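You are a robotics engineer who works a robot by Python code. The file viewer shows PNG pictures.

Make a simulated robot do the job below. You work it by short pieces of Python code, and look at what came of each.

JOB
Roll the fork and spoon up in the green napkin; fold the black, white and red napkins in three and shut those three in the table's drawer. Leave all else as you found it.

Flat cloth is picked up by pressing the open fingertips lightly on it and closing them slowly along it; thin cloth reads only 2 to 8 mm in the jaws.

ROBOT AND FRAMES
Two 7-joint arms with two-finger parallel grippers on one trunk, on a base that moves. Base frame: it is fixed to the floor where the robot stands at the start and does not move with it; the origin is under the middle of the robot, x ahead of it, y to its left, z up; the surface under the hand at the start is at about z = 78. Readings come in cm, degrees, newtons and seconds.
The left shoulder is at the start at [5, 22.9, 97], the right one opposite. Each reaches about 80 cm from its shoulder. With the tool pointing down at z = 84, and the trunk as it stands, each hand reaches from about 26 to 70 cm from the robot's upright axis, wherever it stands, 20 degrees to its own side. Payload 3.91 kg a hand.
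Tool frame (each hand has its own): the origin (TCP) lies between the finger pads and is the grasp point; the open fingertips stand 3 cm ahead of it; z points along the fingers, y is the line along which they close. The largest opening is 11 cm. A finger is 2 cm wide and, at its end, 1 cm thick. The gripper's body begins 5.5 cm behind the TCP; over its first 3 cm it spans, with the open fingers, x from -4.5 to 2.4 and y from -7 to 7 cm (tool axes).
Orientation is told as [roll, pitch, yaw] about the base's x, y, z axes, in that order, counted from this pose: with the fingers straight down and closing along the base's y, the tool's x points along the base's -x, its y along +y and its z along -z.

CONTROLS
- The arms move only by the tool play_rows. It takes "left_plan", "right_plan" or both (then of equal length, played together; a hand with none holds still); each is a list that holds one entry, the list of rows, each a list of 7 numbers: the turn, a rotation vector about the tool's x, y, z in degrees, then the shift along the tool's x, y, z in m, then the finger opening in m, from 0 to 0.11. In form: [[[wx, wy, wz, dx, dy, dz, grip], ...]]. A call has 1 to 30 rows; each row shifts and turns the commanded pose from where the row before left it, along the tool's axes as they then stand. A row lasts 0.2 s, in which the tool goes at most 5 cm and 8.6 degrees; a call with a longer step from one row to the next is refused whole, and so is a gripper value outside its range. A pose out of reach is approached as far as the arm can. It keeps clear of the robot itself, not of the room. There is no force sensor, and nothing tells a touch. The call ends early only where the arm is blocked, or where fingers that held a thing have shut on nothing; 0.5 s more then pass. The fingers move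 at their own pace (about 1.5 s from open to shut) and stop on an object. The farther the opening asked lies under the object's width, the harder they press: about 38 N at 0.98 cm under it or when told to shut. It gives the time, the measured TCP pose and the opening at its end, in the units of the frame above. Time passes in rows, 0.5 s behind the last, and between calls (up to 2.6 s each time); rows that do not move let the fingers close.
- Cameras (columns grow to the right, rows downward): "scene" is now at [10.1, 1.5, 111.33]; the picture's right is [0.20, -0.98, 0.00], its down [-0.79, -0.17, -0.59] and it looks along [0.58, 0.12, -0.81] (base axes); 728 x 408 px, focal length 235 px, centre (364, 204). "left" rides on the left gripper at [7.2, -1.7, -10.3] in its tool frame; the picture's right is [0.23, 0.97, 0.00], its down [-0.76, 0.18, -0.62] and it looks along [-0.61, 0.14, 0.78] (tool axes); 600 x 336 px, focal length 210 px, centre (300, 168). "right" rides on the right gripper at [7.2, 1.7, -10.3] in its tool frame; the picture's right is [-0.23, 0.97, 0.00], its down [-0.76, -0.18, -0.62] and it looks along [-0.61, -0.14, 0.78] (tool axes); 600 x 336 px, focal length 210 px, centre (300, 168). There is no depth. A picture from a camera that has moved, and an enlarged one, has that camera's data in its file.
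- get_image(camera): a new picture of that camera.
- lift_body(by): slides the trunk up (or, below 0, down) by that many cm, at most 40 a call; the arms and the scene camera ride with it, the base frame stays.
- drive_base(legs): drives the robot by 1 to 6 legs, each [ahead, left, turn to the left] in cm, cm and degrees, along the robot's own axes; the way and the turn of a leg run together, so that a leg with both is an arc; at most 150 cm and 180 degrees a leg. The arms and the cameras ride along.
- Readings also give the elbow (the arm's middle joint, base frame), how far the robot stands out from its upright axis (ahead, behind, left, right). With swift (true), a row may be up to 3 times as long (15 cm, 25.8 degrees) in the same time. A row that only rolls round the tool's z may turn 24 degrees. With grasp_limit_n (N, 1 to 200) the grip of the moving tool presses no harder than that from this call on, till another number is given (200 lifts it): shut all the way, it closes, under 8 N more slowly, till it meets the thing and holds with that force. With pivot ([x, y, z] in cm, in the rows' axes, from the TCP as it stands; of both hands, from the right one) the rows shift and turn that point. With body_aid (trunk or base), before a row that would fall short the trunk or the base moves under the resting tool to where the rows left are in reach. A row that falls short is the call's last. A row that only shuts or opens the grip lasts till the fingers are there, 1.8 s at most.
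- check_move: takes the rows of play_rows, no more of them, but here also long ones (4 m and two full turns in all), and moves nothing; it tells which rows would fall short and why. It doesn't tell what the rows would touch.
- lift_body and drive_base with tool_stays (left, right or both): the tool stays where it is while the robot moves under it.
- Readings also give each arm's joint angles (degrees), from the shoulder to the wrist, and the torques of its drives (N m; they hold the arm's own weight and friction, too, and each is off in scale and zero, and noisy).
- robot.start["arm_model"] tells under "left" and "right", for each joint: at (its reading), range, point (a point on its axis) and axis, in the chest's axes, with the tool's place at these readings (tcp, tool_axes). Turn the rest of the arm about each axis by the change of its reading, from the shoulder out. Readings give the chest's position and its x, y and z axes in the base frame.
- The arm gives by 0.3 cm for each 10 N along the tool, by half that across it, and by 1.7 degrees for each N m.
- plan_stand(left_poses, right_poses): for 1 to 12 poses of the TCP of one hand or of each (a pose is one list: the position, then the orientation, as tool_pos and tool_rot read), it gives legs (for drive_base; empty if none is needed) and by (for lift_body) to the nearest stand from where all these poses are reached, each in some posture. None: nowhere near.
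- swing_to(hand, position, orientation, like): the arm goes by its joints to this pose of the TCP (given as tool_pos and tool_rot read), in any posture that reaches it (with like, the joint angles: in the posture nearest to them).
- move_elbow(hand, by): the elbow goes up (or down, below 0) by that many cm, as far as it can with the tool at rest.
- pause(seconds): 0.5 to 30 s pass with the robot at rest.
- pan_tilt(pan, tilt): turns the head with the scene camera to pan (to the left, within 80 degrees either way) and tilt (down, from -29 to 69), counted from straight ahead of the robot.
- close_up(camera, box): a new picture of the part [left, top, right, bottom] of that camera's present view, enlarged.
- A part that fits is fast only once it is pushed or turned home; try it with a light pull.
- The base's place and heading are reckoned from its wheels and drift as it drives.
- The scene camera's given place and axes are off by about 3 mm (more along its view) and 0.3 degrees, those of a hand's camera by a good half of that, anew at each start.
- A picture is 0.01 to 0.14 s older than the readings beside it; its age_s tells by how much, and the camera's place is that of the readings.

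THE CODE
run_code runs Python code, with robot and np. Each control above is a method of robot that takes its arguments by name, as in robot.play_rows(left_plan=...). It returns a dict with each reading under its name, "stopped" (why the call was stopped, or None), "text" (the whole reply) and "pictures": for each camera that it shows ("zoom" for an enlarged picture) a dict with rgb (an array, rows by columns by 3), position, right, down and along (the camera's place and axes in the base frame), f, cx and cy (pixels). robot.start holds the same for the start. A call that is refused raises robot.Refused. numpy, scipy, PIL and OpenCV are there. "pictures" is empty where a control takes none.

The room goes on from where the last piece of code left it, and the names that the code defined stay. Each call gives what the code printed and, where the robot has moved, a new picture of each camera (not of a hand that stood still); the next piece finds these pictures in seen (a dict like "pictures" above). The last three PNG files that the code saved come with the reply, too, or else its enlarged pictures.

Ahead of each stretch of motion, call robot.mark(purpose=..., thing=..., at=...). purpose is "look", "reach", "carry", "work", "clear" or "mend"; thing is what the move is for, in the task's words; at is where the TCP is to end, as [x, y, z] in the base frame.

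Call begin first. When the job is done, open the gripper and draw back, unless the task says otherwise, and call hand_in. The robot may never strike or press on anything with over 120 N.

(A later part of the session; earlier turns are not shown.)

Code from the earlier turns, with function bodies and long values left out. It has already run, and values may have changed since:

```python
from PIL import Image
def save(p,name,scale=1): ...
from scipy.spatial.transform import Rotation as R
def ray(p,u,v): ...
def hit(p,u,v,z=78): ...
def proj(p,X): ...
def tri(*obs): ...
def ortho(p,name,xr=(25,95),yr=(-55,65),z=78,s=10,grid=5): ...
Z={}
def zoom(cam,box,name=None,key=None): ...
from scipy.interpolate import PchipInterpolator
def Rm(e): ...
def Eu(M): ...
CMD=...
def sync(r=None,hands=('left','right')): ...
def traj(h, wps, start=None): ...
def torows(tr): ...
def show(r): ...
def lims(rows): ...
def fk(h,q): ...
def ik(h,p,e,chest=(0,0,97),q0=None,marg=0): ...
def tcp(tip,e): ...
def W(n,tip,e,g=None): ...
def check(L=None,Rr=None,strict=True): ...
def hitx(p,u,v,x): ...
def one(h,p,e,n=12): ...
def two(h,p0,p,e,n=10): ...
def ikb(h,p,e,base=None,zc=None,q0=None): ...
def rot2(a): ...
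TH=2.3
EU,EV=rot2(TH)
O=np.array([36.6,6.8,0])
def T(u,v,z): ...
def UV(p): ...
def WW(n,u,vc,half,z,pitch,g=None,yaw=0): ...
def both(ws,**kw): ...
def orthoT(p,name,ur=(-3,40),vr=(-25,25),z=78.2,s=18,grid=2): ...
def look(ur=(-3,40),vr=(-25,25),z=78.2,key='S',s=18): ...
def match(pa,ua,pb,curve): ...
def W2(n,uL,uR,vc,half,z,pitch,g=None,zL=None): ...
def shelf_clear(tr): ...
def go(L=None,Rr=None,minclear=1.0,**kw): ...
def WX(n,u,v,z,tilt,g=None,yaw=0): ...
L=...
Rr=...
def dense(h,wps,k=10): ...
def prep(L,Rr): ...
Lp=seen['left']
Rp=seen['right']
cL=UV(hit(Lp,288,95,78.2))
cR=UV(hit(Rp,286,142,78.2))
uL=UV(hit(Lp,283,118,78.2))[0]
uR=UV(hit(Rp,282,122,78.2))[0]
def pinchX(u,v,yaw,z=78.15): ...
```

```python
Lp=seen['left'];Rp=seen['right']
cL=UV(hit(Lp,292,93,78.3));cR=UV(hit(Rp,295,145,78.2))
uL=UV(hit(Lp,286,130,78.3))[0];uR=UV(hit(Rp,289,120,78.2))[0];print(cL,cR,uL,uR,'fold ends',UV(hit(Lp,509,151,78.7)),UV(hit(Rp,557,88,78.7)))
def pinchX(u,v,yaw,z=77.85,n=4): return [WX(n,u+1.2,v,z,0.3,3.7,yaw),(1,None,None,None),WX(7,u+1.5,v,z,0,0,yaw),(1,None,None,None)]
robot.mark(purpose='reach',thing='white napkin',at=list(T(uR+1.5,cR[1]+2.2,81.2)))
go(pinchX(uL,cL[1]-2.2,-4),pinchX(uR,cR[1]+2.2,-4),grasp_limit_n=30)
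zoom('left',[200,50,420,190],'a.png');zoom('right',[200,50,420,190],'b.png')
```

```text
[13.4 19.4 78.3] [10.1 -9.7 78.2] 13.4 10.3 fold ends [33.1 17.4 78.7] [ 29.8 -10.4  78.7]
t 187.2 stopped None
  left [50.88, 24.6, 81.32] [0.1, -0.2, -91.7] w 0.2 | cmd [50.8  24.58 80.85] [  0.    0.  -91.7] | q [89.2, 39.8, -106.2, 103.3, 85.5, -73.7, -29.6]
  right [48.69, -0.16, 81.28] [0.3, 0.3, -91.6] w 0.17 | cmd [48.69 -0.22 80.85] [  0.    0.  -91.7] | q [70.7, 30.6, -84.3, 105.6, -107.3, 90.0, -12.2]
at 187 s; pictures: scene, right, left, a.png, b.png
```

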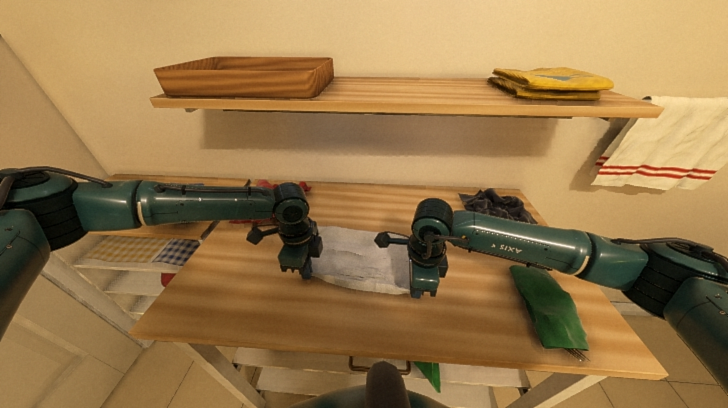

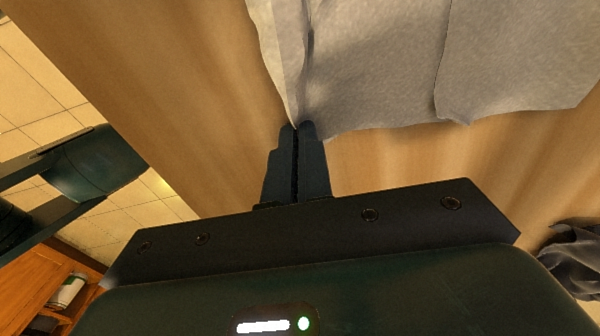

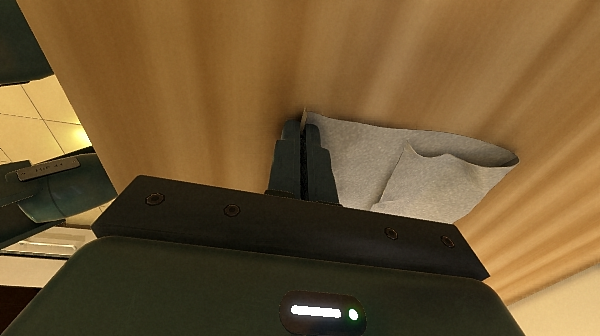

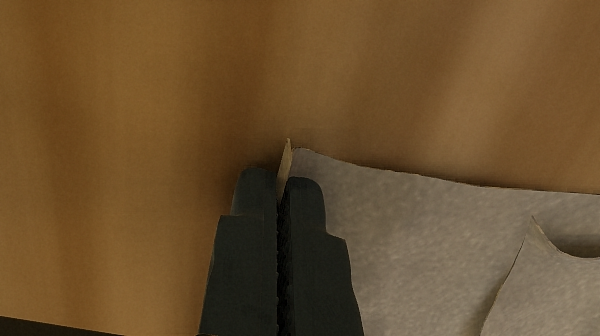

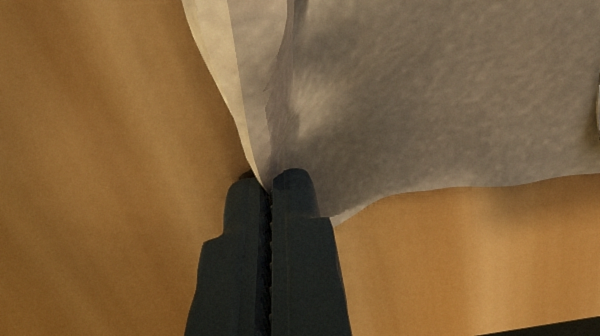

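```python
Lp=seen['left'];Rp=seen['right']
fL=UV(hit(Lp,518,158,78.7));fR=UV(hit(Rp,575,106,78.7));print('fold',fL,fR,'A corners',UV(hit(Lp,408,143,79.5)),UV(hit(Rp,437,117,78.5)))
def foldX(u0,v0,u1,v1,yaw,tilt=-9,h=5.8):
    ws=[]
    for n,f,z,t in[(3,0.1,78.3+0.6*h,0),(4,0.48,78.3+h,0.3),(4,0.85,78.3+0.68*h,0.75),(3,1,80.0,1)]:
        ws.append(WX(n,u0+f*(u1-u0),v0+f*(v1-v0),z,tilt*t,None,yaw))
    return ws
u0L,v0L=uL+1.5,cL[1]-2.2;u0R,v0R=uR+1.5,cR[1]+2.2
u1L,u1R=fL[0]-3.7,fR[0]-3.4
robot.mark(purpose='work',thing='white napkin',at=list(T(u1R,v0R-1.3,83)))
go(foldX(u0L,v0L,u1L,v0L-1.2,-5),foldX(u0R,v0R,u1R,v0R-1.2,-5))
look(ur=(4,44))
```

```text
fold [31.9 18.  78.7] [ 29.4 -10.5  78.7] A corners [22.4 18.4 79.5] [21.  -8.8 78.5]
shelf left [13.  11.9 10.9  9.5  7.9  6.   4.4  3.1  2.2  1.9  2.1  2.7  3.5  4.4]
shelf right [15.6 14.6 13.6 12.3 10.5  8.6  6.8  5.3  3.9  3.2  2.9  3.   3.6  4.4]
t 190.4 stopped None
  left [64.65, 24.01, 82.95] [-8.8, -0.1, -92.7] w 0.2 | cmd [64.6  23.9  82.96] [ -9.    0.  -92.7] | q [86.2, 15.9, -100.3, 49.6, 98.9, -86.7, -61.7]
  right [63.37, -0.86, 83.03] [-8.9, -0.1, -92.6] w 0.17 | cmd [63.4  -0.87 82.96] [ -9.    0.  -92.7] | q [77.4, 13.5, -80.9, 55.4, -97.3, 94.3, -44.1]
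at 191 s; pictures: scene, right, left, a.png, b.png
```

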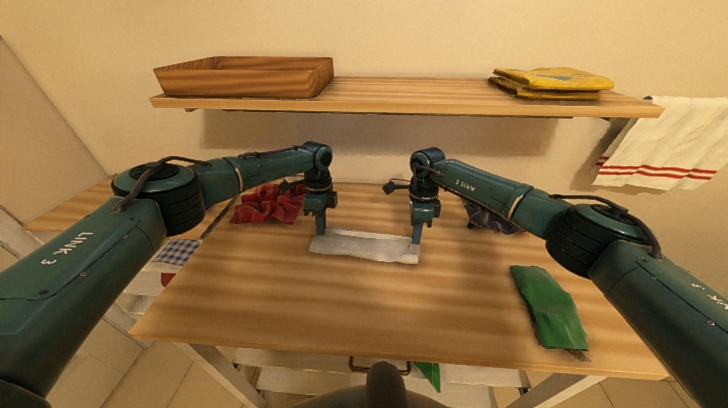

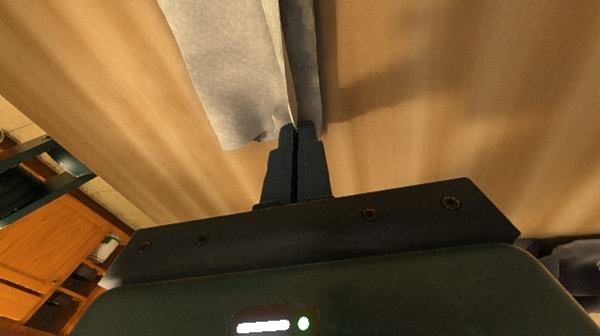

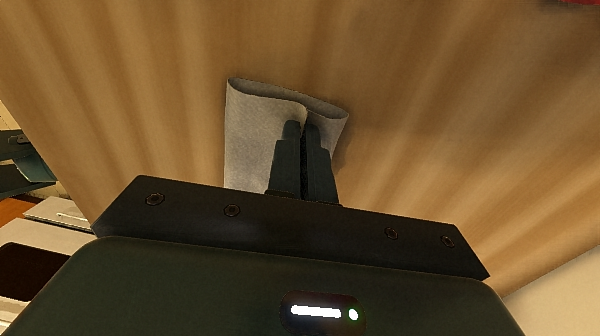

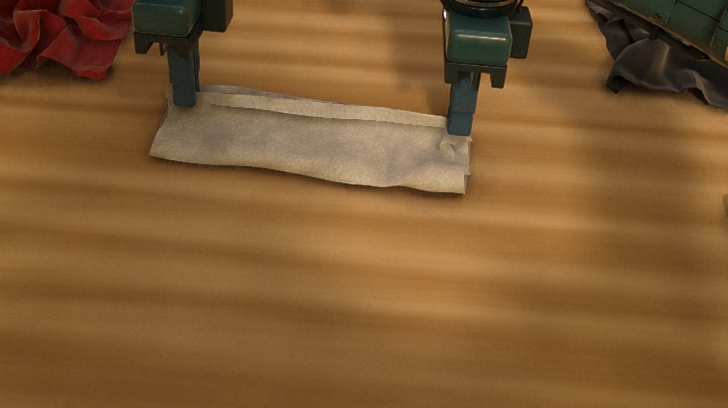

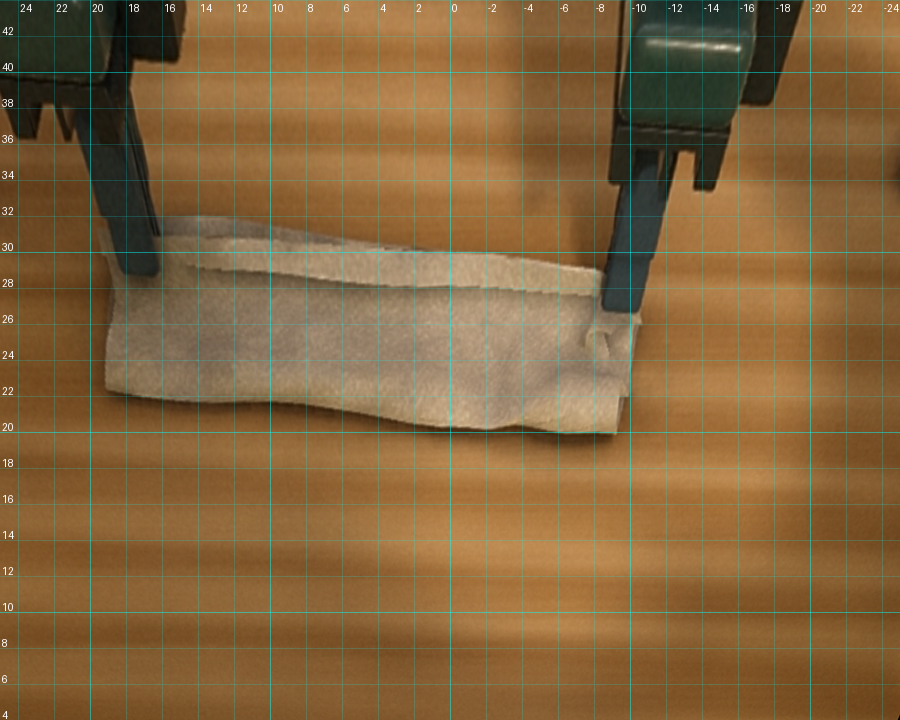

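```python
def releaseX(u,v,yaw,tilt=-9):
    return [WX(3,u+1.1,v,80.0,tilt+2,2.6,yaw),WX(3,u+2.4,v,81.6,2,2.8,yaw),WX(7,u-8,v,86,14,3.0,yaw)]
robot.mark(purpose='clear',thing='white napkin',at=list(T(u1R-8,v0R-1.3,89)))
go(releaseX(u1L,v0L-1.2,-5),releaseX(u1R,v0R-1.2,-5))
look(ur=(4,44))
```

```text
shelf left [ 4.4  4.3  4.3  3.9  3.2  2.5  2.1  2.   2.5  3.8  5.8  8.2 10.8]
shelf right [ 4.4  4.3  4.3  3.9  3.3  2.9  2.8  3.1  4.1  5.6  7.8 10.3 12.2]
t 193.7 stopped None
  left [55.52, 23.73, 88.97] [14.3, -0.1, -92.5] w 2.9 | cmd [55.42 23.63 88.91] [ 14.    0.  -92.7] | q [98.0, 40.0, -104.2, 105.8, 80.6, -72.8, -26.7]
  right [54.14, -1.2, 89.0] [14.2, 0.2, -92.7] w 2.87 | cmd [54.21 -1.14 88.91] [ 14.    0.  -92.7] | q [80.2, 32.2, -82.5, 107.2, -111.1, 91.5, -11.7]
at 194 s; pictures: scene, right, left, a.png, b.png
```

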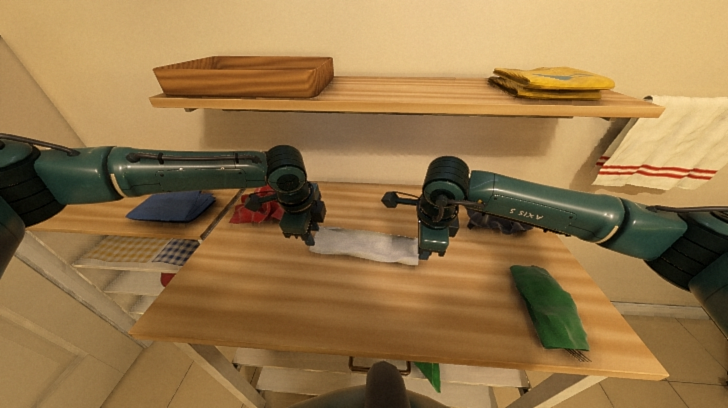

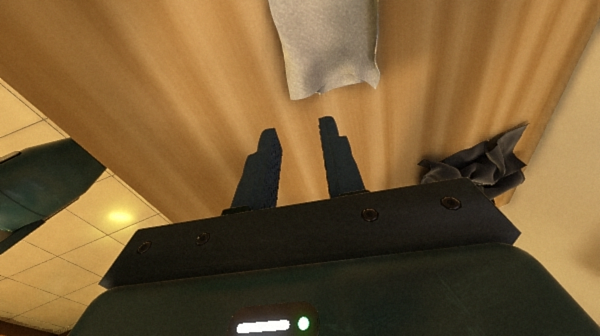

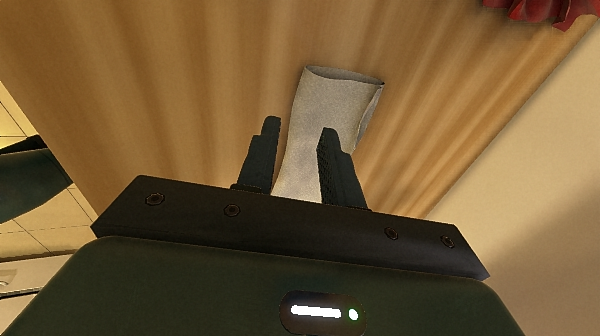

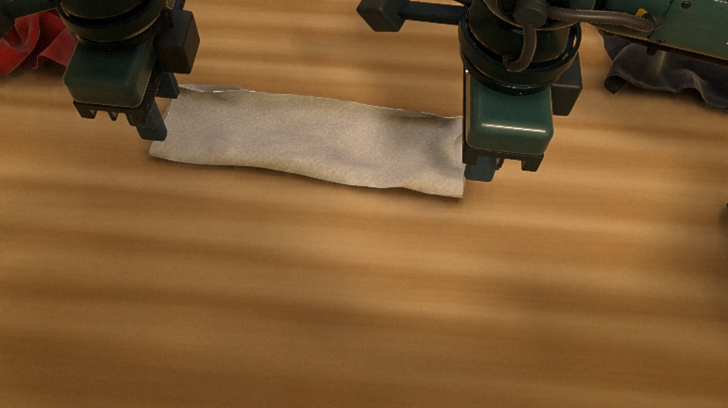

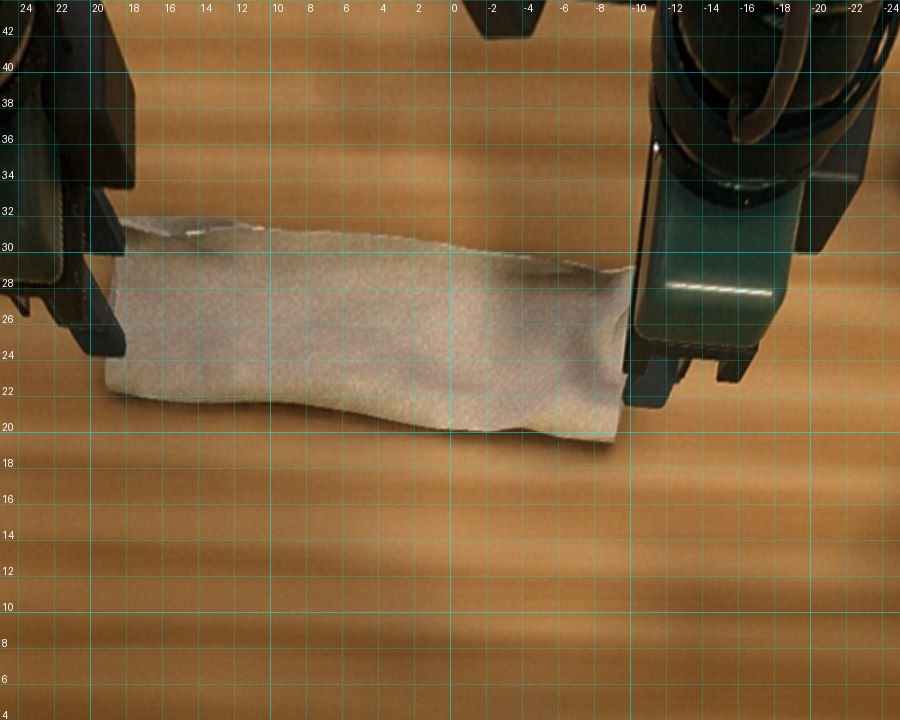

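```python
robot.mark(purpose='reach',thing='black napkin',at=[55,-25,89])
last=robot.drive_base(legs=[[0,-23.5,0.2]]); sync(); show(last); print(last['robot x, y, heading'],last['chest position'])
p=look(ur=(22,58),vr=(-52,-15),key='B')
```

```text
t 196.3 stopped None
  left [56.15, 0.68, 88.96] [14.2, -0.1, -92.2] w 2.9 | cmd [56.15  0.68 88.96] [ 14.2  -0.1 -92.2] | q [98.0, 39.9, -104.2, 105.7, 80.7, -72.9, -26.8]
  right [54.98, -24.2, 88.98] [14.1, 0.2, -92.4] w 2.87 | cmd [ 54.98 -24.2   88.98] [ 14.1   0.2 -92.4] | q [80.2, 32.0, -82.5, 107.0, -111.0, 91.5, -11.8]
[8.03, -16.36, 2.5] [7.93, -16.38, 109.65]
at 196 s; pictures: scene, right, left, a.png, b.png
```

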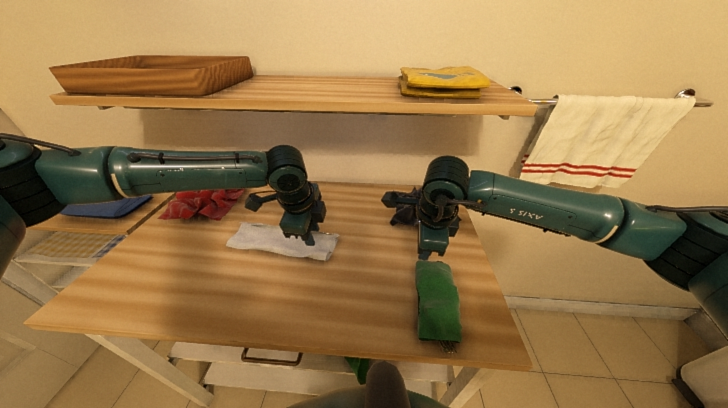

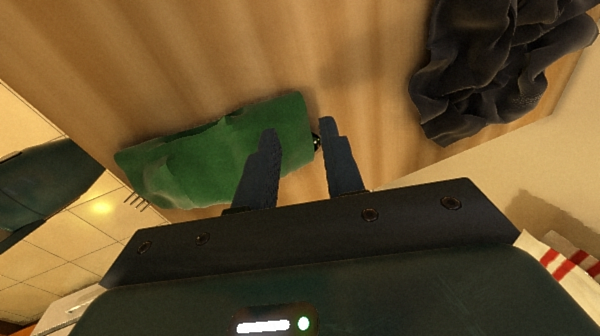

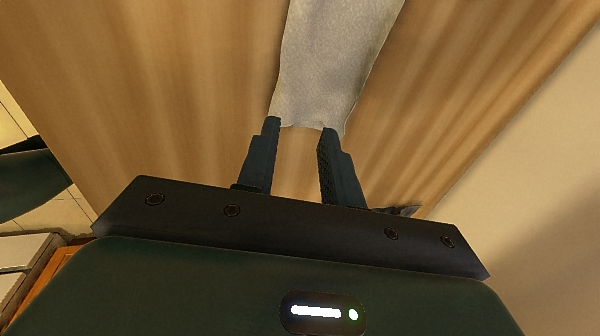

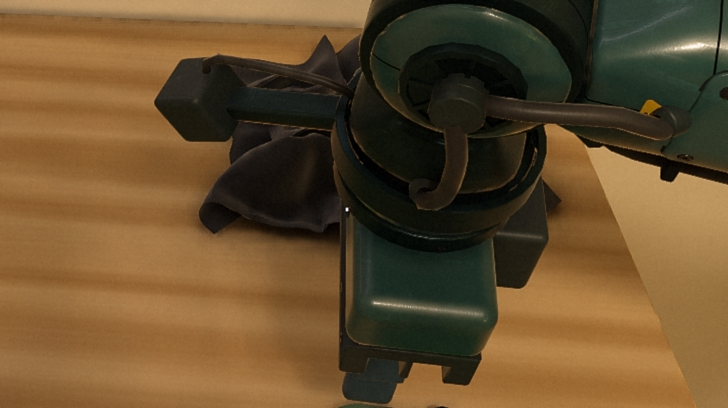

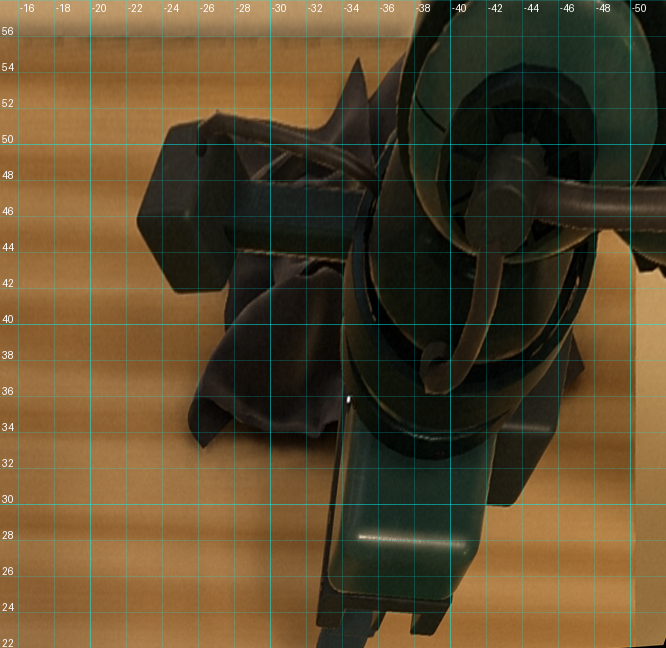

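```python
def WY(n,u,v,z,pitch,g=None,yaw=0,roll=0): return W(n,T(u,v,z),[roll,pitch,TH+yaw],g)
robot.mark(purpose='reach',thing='black napkin',at=list(T(36,-46,84.5)))
L=[WY(7,24.5,-16,84.5,-14,3.4,-45),WY(8,31.0,-25.5,81.5,-22,3.8,0)]
Rr=[WY(7,26,-39.5,85,-14,3.4,-45),WY(8,36.0,-46.2,81.5,-22,3.8,0)]
go(L,Rr)
zoom('right',[200,20,440,200],'a.png','bR'); zoom('left',[160,20,400,200],'b.png','bL'); zoom('scene',[365,170,485,250],'c.png','B')
```

```text
t 200.1 stopped None
  left [67.42, -17.47, 84.32] [0.1, -22.0, 2.1] w 3.8 | cmd [ 67.48 -17.48  84.28] [  0.  -22.    2.3] | q [87.4, 0.1, -101.9, 60.4, 73.1, -68.4, 65.9]
  right [73.29, -37.99, 84.32] [0.0, -22.1, 2.2] w 3.77 | cmd [ 73.3  -37.96  84.28] [  0.  -22.    2.3] | q [81.7, 34.7, -90.3, 67.7, -107.7, 64.7, -142.7]
at 200 s; pictures: scene, right, left, a.png, b.png, c.png
```

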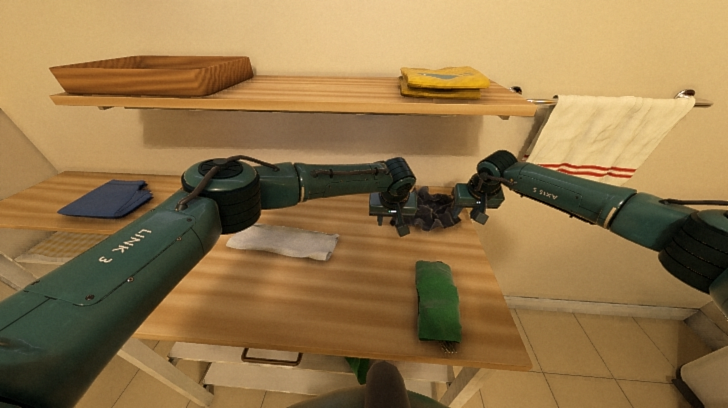

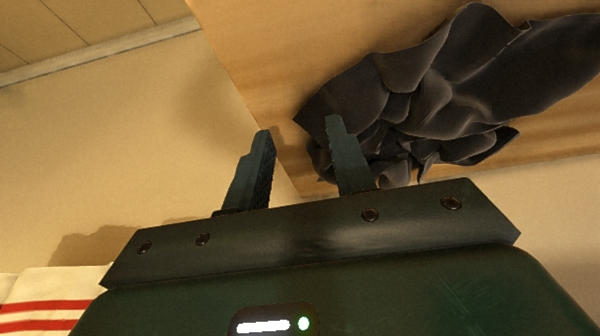

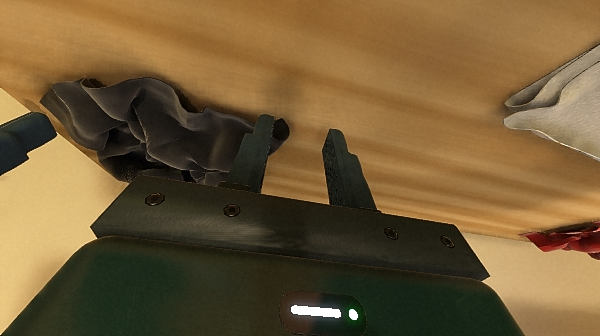

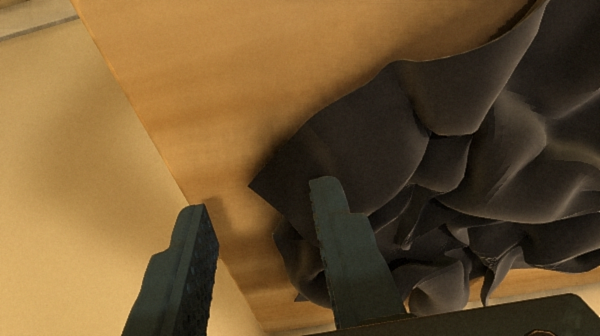

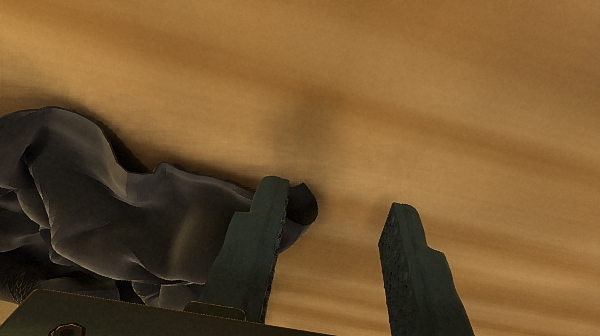

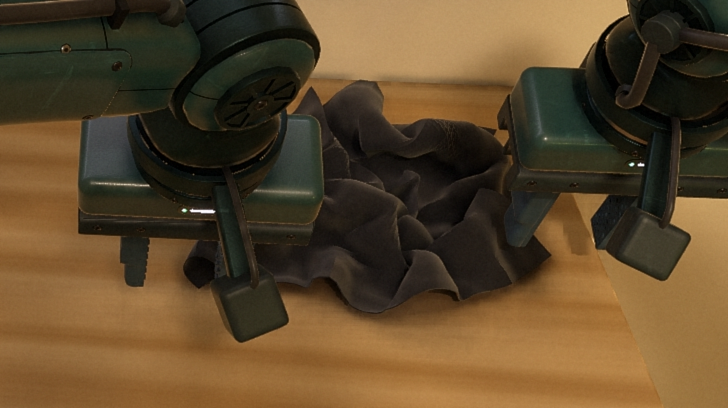

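```python
bR,bL,B=Z['bR'],Z['bL'],Z['B']
print('NR',UV(hit(bR,248,186,78.3)),UV(hit(B,551,256,78.3)),'edges',UV(hit(bR,310,118,78.5)),UV(hit(bR,285,217,78.4)),'table edge',UV(hit(bR,190,205,78)))
print('NL',UV(hit(bL,303,183,78.3)),UV(hit(B,198,290,78.3)),'curl',UV(tri((bL,318,207),(B,184,268))[0]))
cR=UV(hit(bR,248,186,78.3)); cL=UV(hit(bL,303,183,78.3))
def pinchY(u,v,side,pitch,yaw=0,z=78.1,depth=3.1,op=3.8,n=4):
    # v: side edge; side=+1 for the left corner
    e1=np.array([np.cos(np.radians(yaw)),np.sin(np.radians(yaw))]);e2=np.array([-e1[1],e1[0]])
    p0=np.array([u,v])-side*(depth-op/2)*e2; p1=p0-side*0.4*e2
    return [WY(n,*p0,z,pitch,op,yaw,-side*0.7),(1,None,None,None),WY(7,*p1,z,pitch,0,yaw,0),(1,None,None,None)]
robot.mark(purpose='reach',thing='black napkin',at=list(T(cR[0]+0.8,cR[1]+1.5,81.3)))
L=[WY(3,cL[0]+1.5,cL[1]+0.6-1.0,81.3,-21,3.8)]+pinchY(cL[0]+1.9,cL[1]+0.6,1,-20,depth=2.9)
Rr=[WY(3,cR[0]+0.4,cR[1]+1.3,81.3,-21,3.8)]+pinchY(cR[0]+0.8,cR[1],-1,-20,depth=3.3)
go(L,Rr,grasp_limit_n=30)
zoom('right',[200,20,440,200],'a.png','bR'); zoom('left',[160,20,400,200],'b.png','bL'); zoom('scene',[365,170,485,250],'c.png','B')
```

```text
NR [ 37.9 -47.   78.3] [ 37.3 -47.4  78.3] edges [ 34.8 -43.7  78.5] [ 40.7 -45.7  78.4] table edge [ 38.7 -50.2  78. ]
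NL [ 33.5 -26.8  78.3] [ 32.9 -26.2  78.3] curl [ 36.5 -25.6  76.8]
t 204.1 stopped None
  left [72.09, -19.52, 81.53] [-0.2, -20.6, 2.2] w 0.2 | cmd [ 72.05 -19.4   80.92] [  0.  -20.    2.3] | q [80.3, -17.1, -97.5, 22.7, 76.3, -64.3, 44.6]
  right [76.04, -36.8, 81.37] [0.3, -20.4, 2.4] w 0.17 | cmd [ 76.06 -36.85  80.92] [  0.  -20.    2.3] | q [79.0, 25.7, -89.6, 51.4, -104.7, 62.2, -150.9]
at 204 s; pictures: scene, right, left, a.png, b.png, c.png
```

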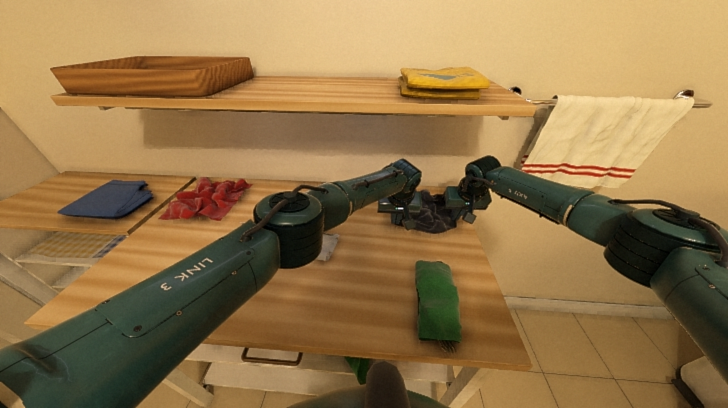

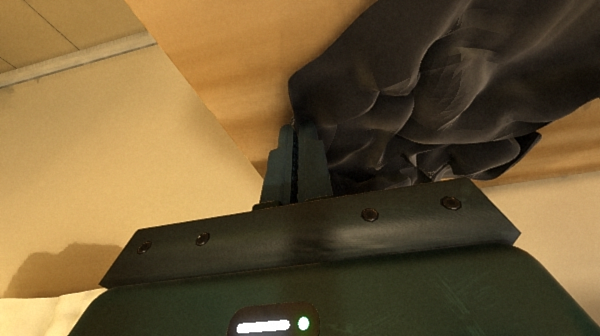

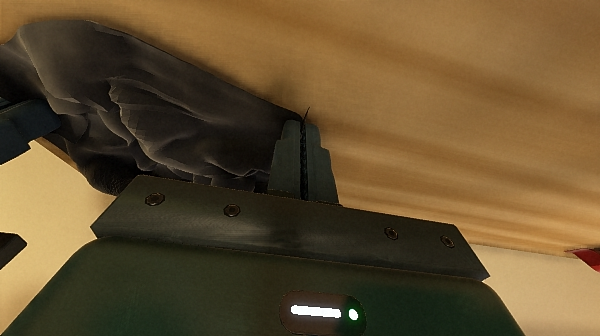

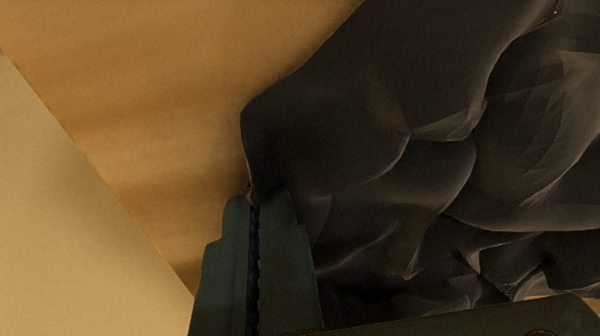

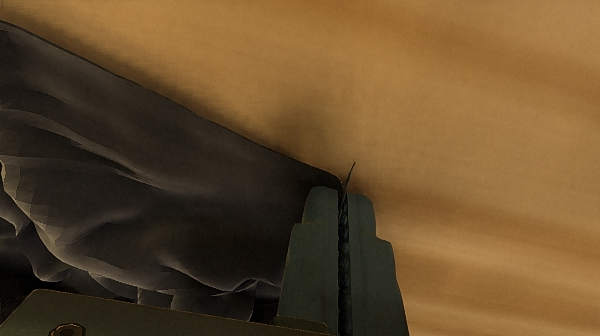

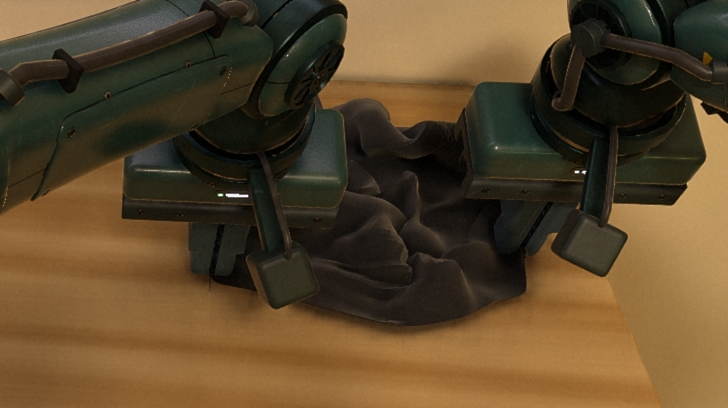

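```python
robot.mark(purpose='carry',thing='black napkin',at=list(T(16,-40,115)))
L=[WY(5,32.5,-23,83.5,-26),WY(6,27,-21.5,95,-40),WY(7,23,-20.5,111.5,-46),WY(5,15,-17,112.5,-38)]
Rr=[WY(5,34.5,-45,83.5,-26),WY(6,28,-44.5,95,-40),WY(7,23.5,-43.5,111.5,-46),WY(5,15.5,-40,112.5,-38)]
go(L,Rr)
zoom('scene',[260,80,600,330],'a.png','S')
```

```text
t 209.2 stopped None
  left [50.42, -9.78, 114.84] [-0.6, -38.3, 2.1] w 0.2 | cmd [ 50.42  -9.66 114.86] [  0.  -38.    2.3] | q [124.0, 26.3, -86.1, 112.4, 87.3, -92.5, 85.6]
  right [51.84, -32.5, 114.89] [0.5, -38.6, 2.3] w 0.17 | cmd [ 51.85 -32.62 114.86] [  0.  -38.    2.3] | q [113.3, 49.4, -74.0, 121.2, -96.2, 98.4, -110.0]
at 210 s; pictures: scene, right, left, a.png
```

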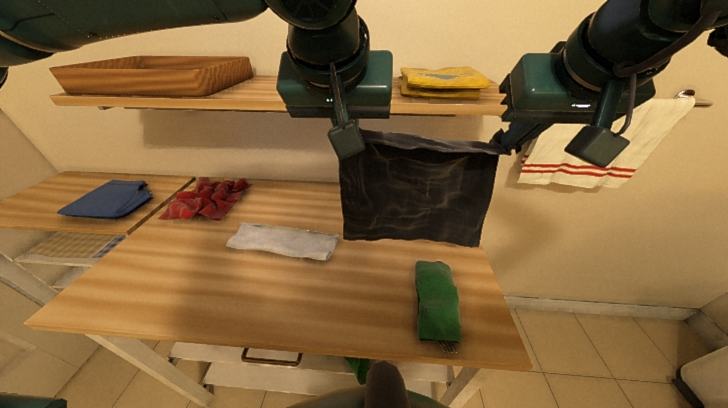

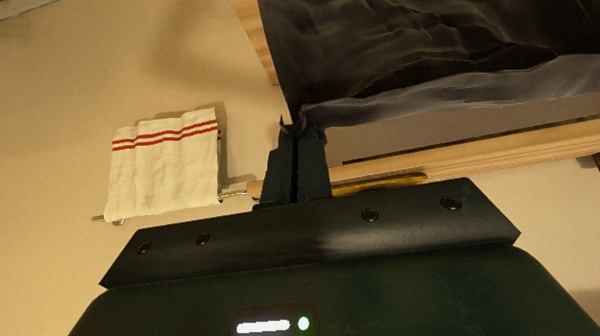

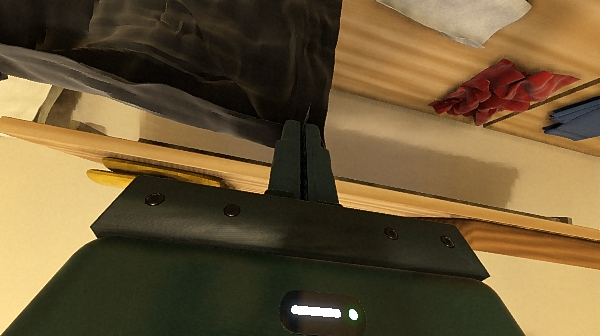

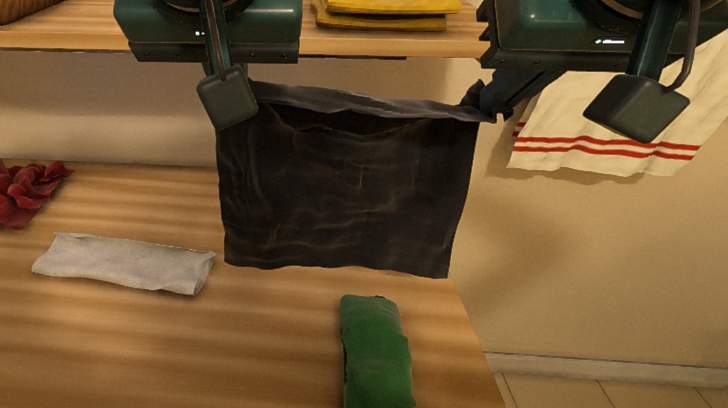

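```python
P=Z['S']
def hitu(p,a,b,u):
    o,d=ray(p,a,b); return UV(o+d*(u-(o-O)@EU)/(d@EU))
for u in(17,19,21): print(u,hitu(P,226,262,u),hitu(P,448,277,u),hitu(P,217,135,u),hitu(P,476,125,u))
print(UV([8.03,-16.36,0]))
robot.mark(purpose='carry',thing='black napkin',at=list(T(6,-29,115)))
last=robot.drive_base(legs=[[-8.5,10.5,-0.2]]); sync(); show(last); print(last['robot x, y, heading'])
print(UV(CMD['left']['p']+3*Rm(CMD['left']['e'])[:,2]),UV(CMD['right']['p']+3*Rm(CMD['right']['e'])[:,2]))
zoom('scene',[220,80,600,370],'a.png','S')
```

```text
17 [ 17.  -14.9  88.6] [ 17.  -44.   87.9] [ 17.  -14.9 107.5] [ 17.  -40.1 109.5]
19 [ 19.  -14.5  86.4] [ 19.  -45.3  85.7] [ 19.  -14.5 106.4] [ 19.  -41.2 108.5]
21 [ 21.  -14.2  84.2] [ 21.  -46.6  83.5] [ 21.  -14.1 105.3] [ 21.  -42.3 107.6]
[-29.5 -22.    0. ]
t 212.4 stopped None
  left [41.43, 0.66, 114.86] [-0.5, -38.2, 2.1] w 0.2 | cmd [ 41.43   0.66 114.86] [ -0.5 -38.2   2.1] | q [124.1, 26.3, -86.1, 112.4, 87.4, -92.6, 85.6]
  right [42.82, -22.01, 114.91] [0.6, -38.3, 1.9] w 0.17 | cmd [ 42.82 -22.01 114.91] [  0.6 -38.3   1.9] | q [113.4, 49.2, -73.9, 121.0, -95.9, 98.7, -109.6]
[-1.52, -6.08, 2.1]
[  6.4  -6.4 112.5] [  6.9 -29.  112.6]
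at 213 s; pictures: scene, right, left, a.png
```

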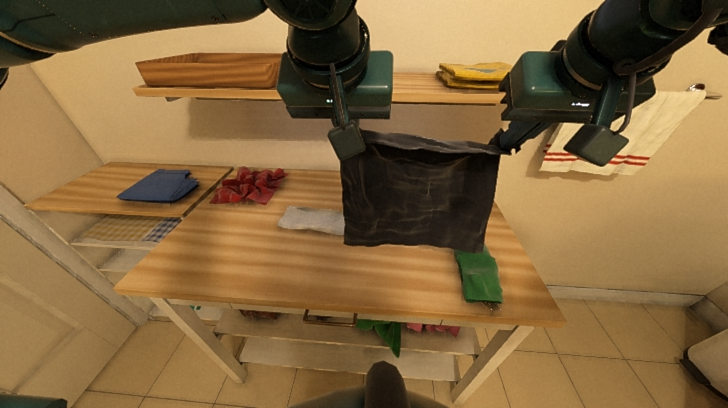

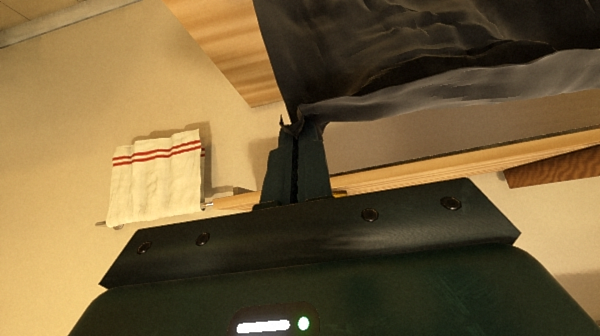

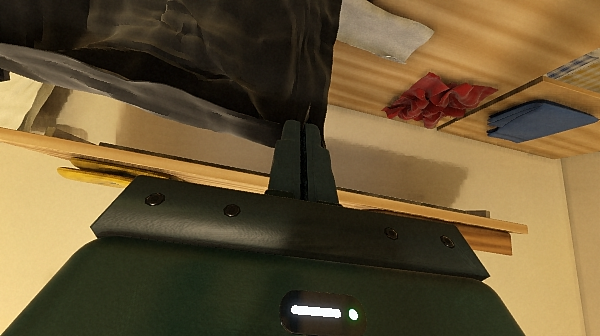

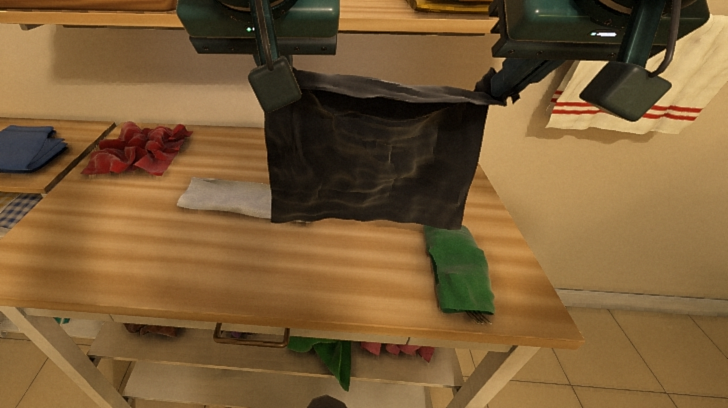

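```python
sc=seen['scene']
print('roll/W check',UV(hit(sc,279,228,78.3)),UV(hit(sc,464,301,78.5)),UV(hit(sc,565,322,78)),UV(hit(sc,115,290,78)))
robot.mark(purpose='work',thing='black napkin',at=list(T(15.5,-22.6,90)))
both([WW(6,0.5,-11.5,11.35,110,-33),WW(4,-1.0,-11.3,11.35,103.5,-27),WW(7,7.5,-11.3,11.35,94.5,-20),WW(7,15.5,-11.3,11.35,87,-18)])
look(ur=(-5,34),vr=(-36,12))
```

```text
roll/W check [21.5 17.9 78.3] [  2.  -30.2  78.5] [ -0.9 -49.7  78. ] [-0.7 48.1 78. ]
t 219.5 stopped None
  left [50.91, 7.28, 89.92] [-0.4, -18.0, 2.3] w 0.2 | cmd [51.16  7.43 89.85] [  0.  -18.    2.3] | q [95.5, 31.3, -100.4, 97.3, 77.0, -74.5, 68.6]
  right [52.01, -15.01, 89.94] [0.4, -18.3, 2.1] w 0.17 | cmd [ 52.07 -15.25  89.85] [  0.  -18.    2.3] | q [90.7, 32.2, -94.2, 97.4, -106.7, 78.5, -112.3]
at 220 s; pictures: scene, right, left, a.png, b.png
```

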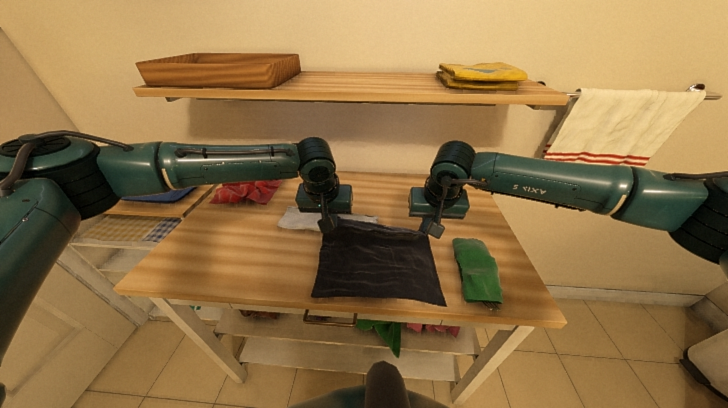

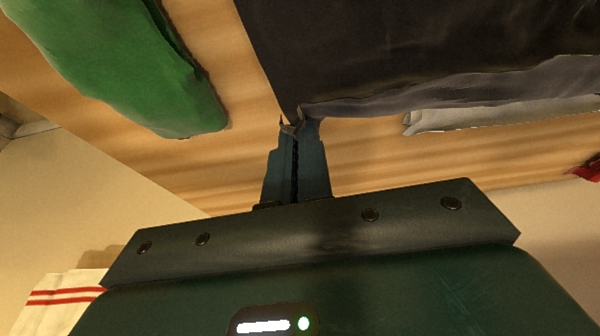

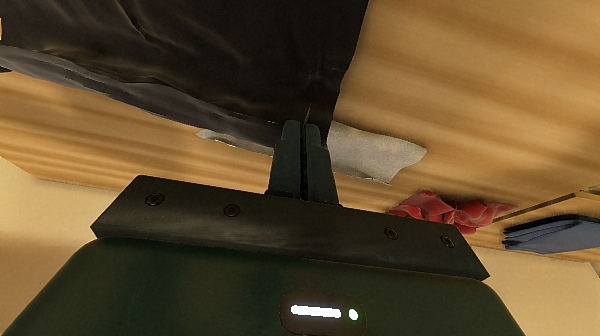

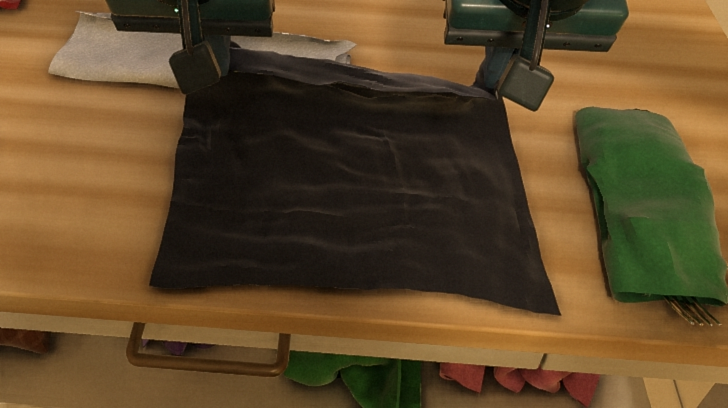

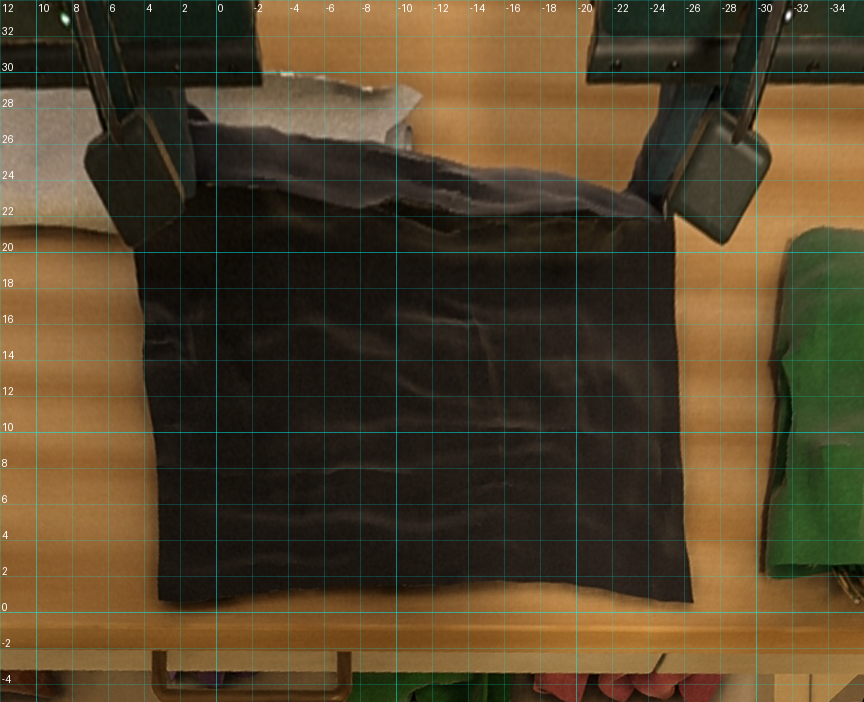

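```python
robot.mark(purpose='work',thing='black napkin',at=list(T(13,-22,82)))
both([WW(3,16.8,-11.0,11.15,85,-22),WW(4,15.3,-10.8,11.15,82.3,-25),WW(4,13.0,-10.8,11.15,79.4,-25)])
look(ur=(-5,34),vr=(-36,12))
```

```text
t 222.6 stopped None
  left [48.22, 7.48, 82.49] [-0.3, -25.4, 2.1] w 0.2 | cmd [48.31  7.62 82.12] [  0.  -25.    2.3] | q [89.1, 33.4, -107.8, 106.3, 57.6, -67.1, 82.7]
  right [49.11, -14.55, 82.22] [0.4, -25.1, 2.1] w 0.17 | cmd [ 49.2  -14.66  82.12] [  0.  -25.    2.3] | q [82.8, 33.5, -100.4, 105.6, -125.0, 71.9, -99.3]
at 223 s; pictures: scene, right, left, a.png, b.png
```

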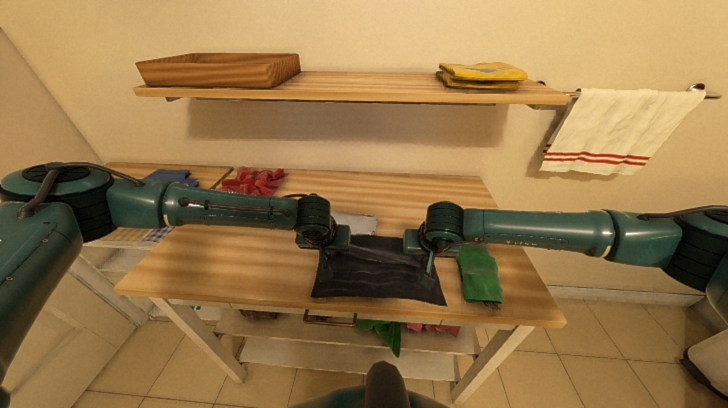

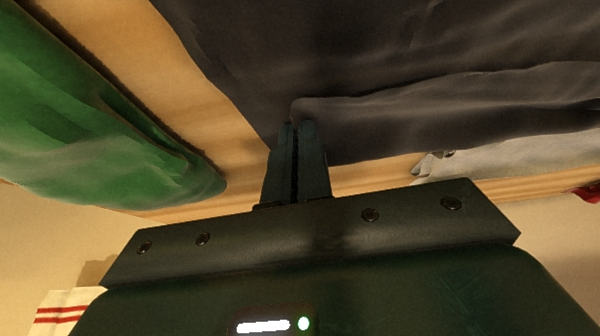

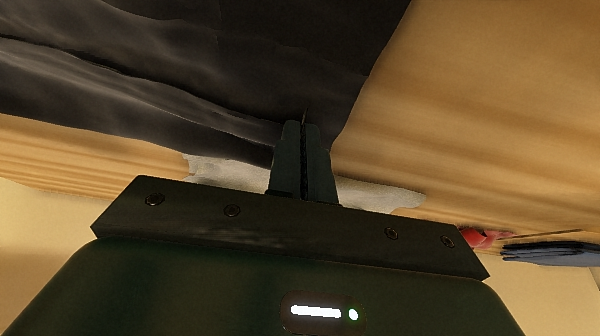

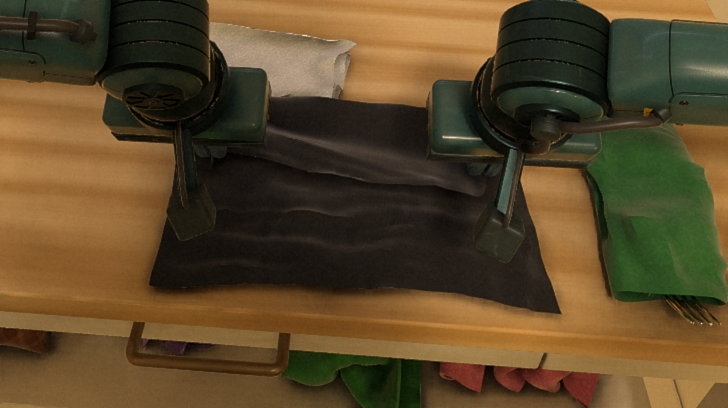

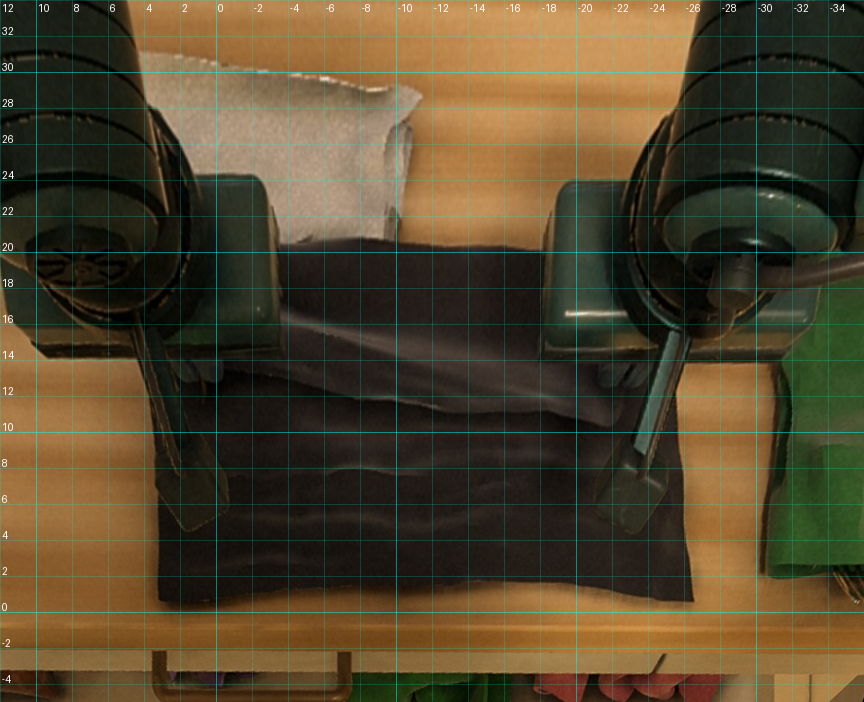

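```python
robot.mark(purpose='work',thing='black napkin',at=list(T(14.4,-21.9,82.4)))
L=[WY(4,11.5,0.2,79.8,-25,None,3),(2,None,None,2.6),WY(3,10.6,0.5,82.6,-23,2.8,0),WX(11,2.0,1.0,81.3,0.3,3.7,0)]
Rr=[WY(4,14.4,-21.8,79.8,-25,None,3),(2,None,None,2.6),WY(3,13.4,-22.1,82.8,-23,2.8,0),WX(11,2.0,-24.0,81.8,0.3,3.7,0)]
go(L,Rr)
look(ur=(-5,34),vr=(-36,12))
```

```text
t 228.3 stopped None
  left [38.43, 7.96, 84.29] [0.4, 0.1, -87.9] w 3.6 | cmd [38.54  7.88 84.3 ] [  0.3   0.  -87.7] | q [96.7, 36.0, -109.7, 112.8, 88.4, -73.4, -14.1]
  right [39.58, -17.01, 84.79] [0.3, 0.0, -87.8] w 3.57 | cmd [ 39.55 -17.1   84.8 ] [  0.3   0.  -87.7] | q [77.5, 39.3, -86.3, 113.2, -100.8, 89.8, -16.2]
at 228 s; pictures: scene, right, left, a.png, b.png
```

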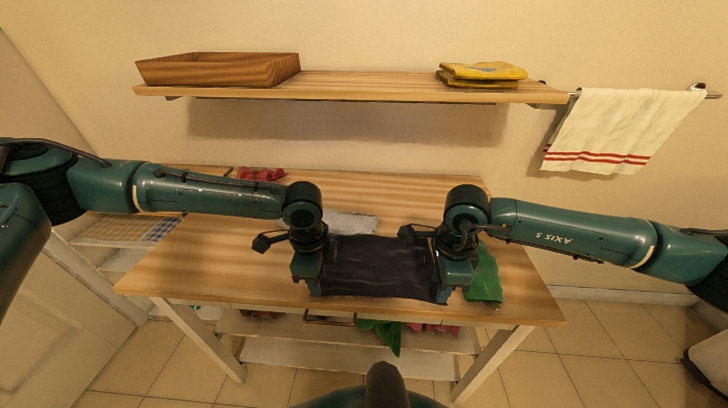

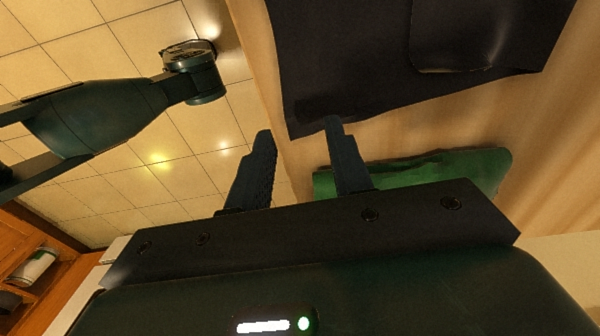

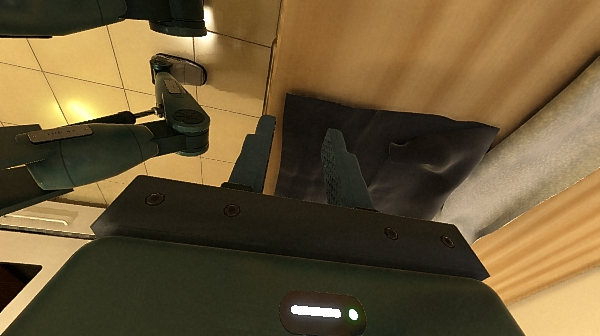

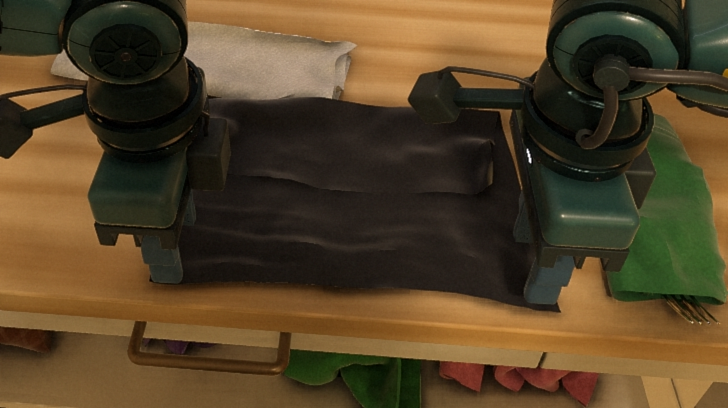

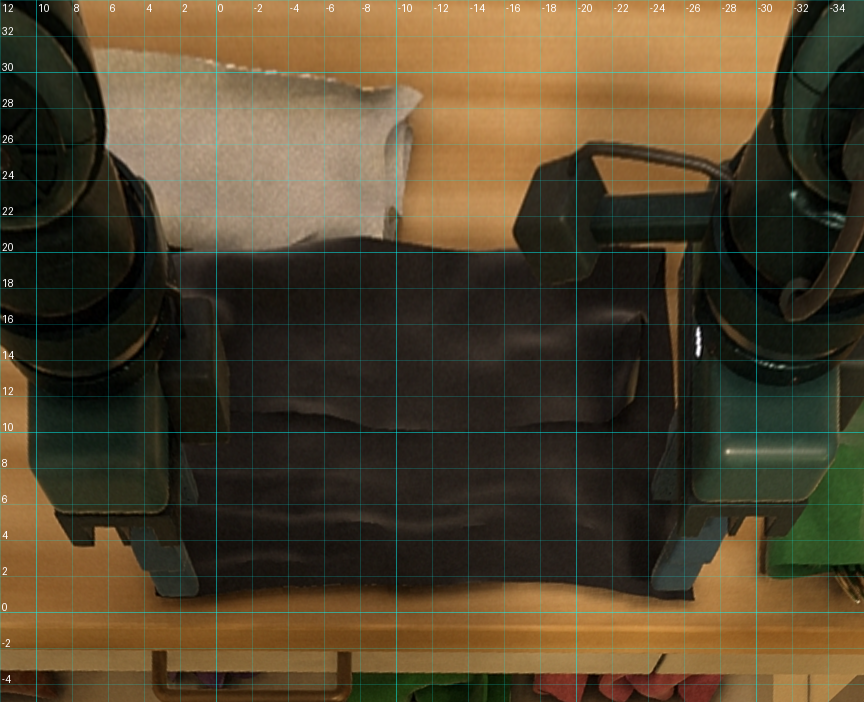

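```python
def bright(p,name,g=0.5):
    a=(np.asarray(p['rgb']).astype(float)/255)**g; Image.fromarray((a*255).astype(np.uint8)).save(name)
p=zoom('left',[330,70,530,220],None,'kL');bright(p,'a.png')
p=zoom('right',[380,0,580,112],None,'kR');bright(p,'b.png')
p=zoom('scene',[390,225,460,275],None,'kS');bright(p,'c.png')
```

```text
at 228 s; pictures: a.png, b.png, c.png
```

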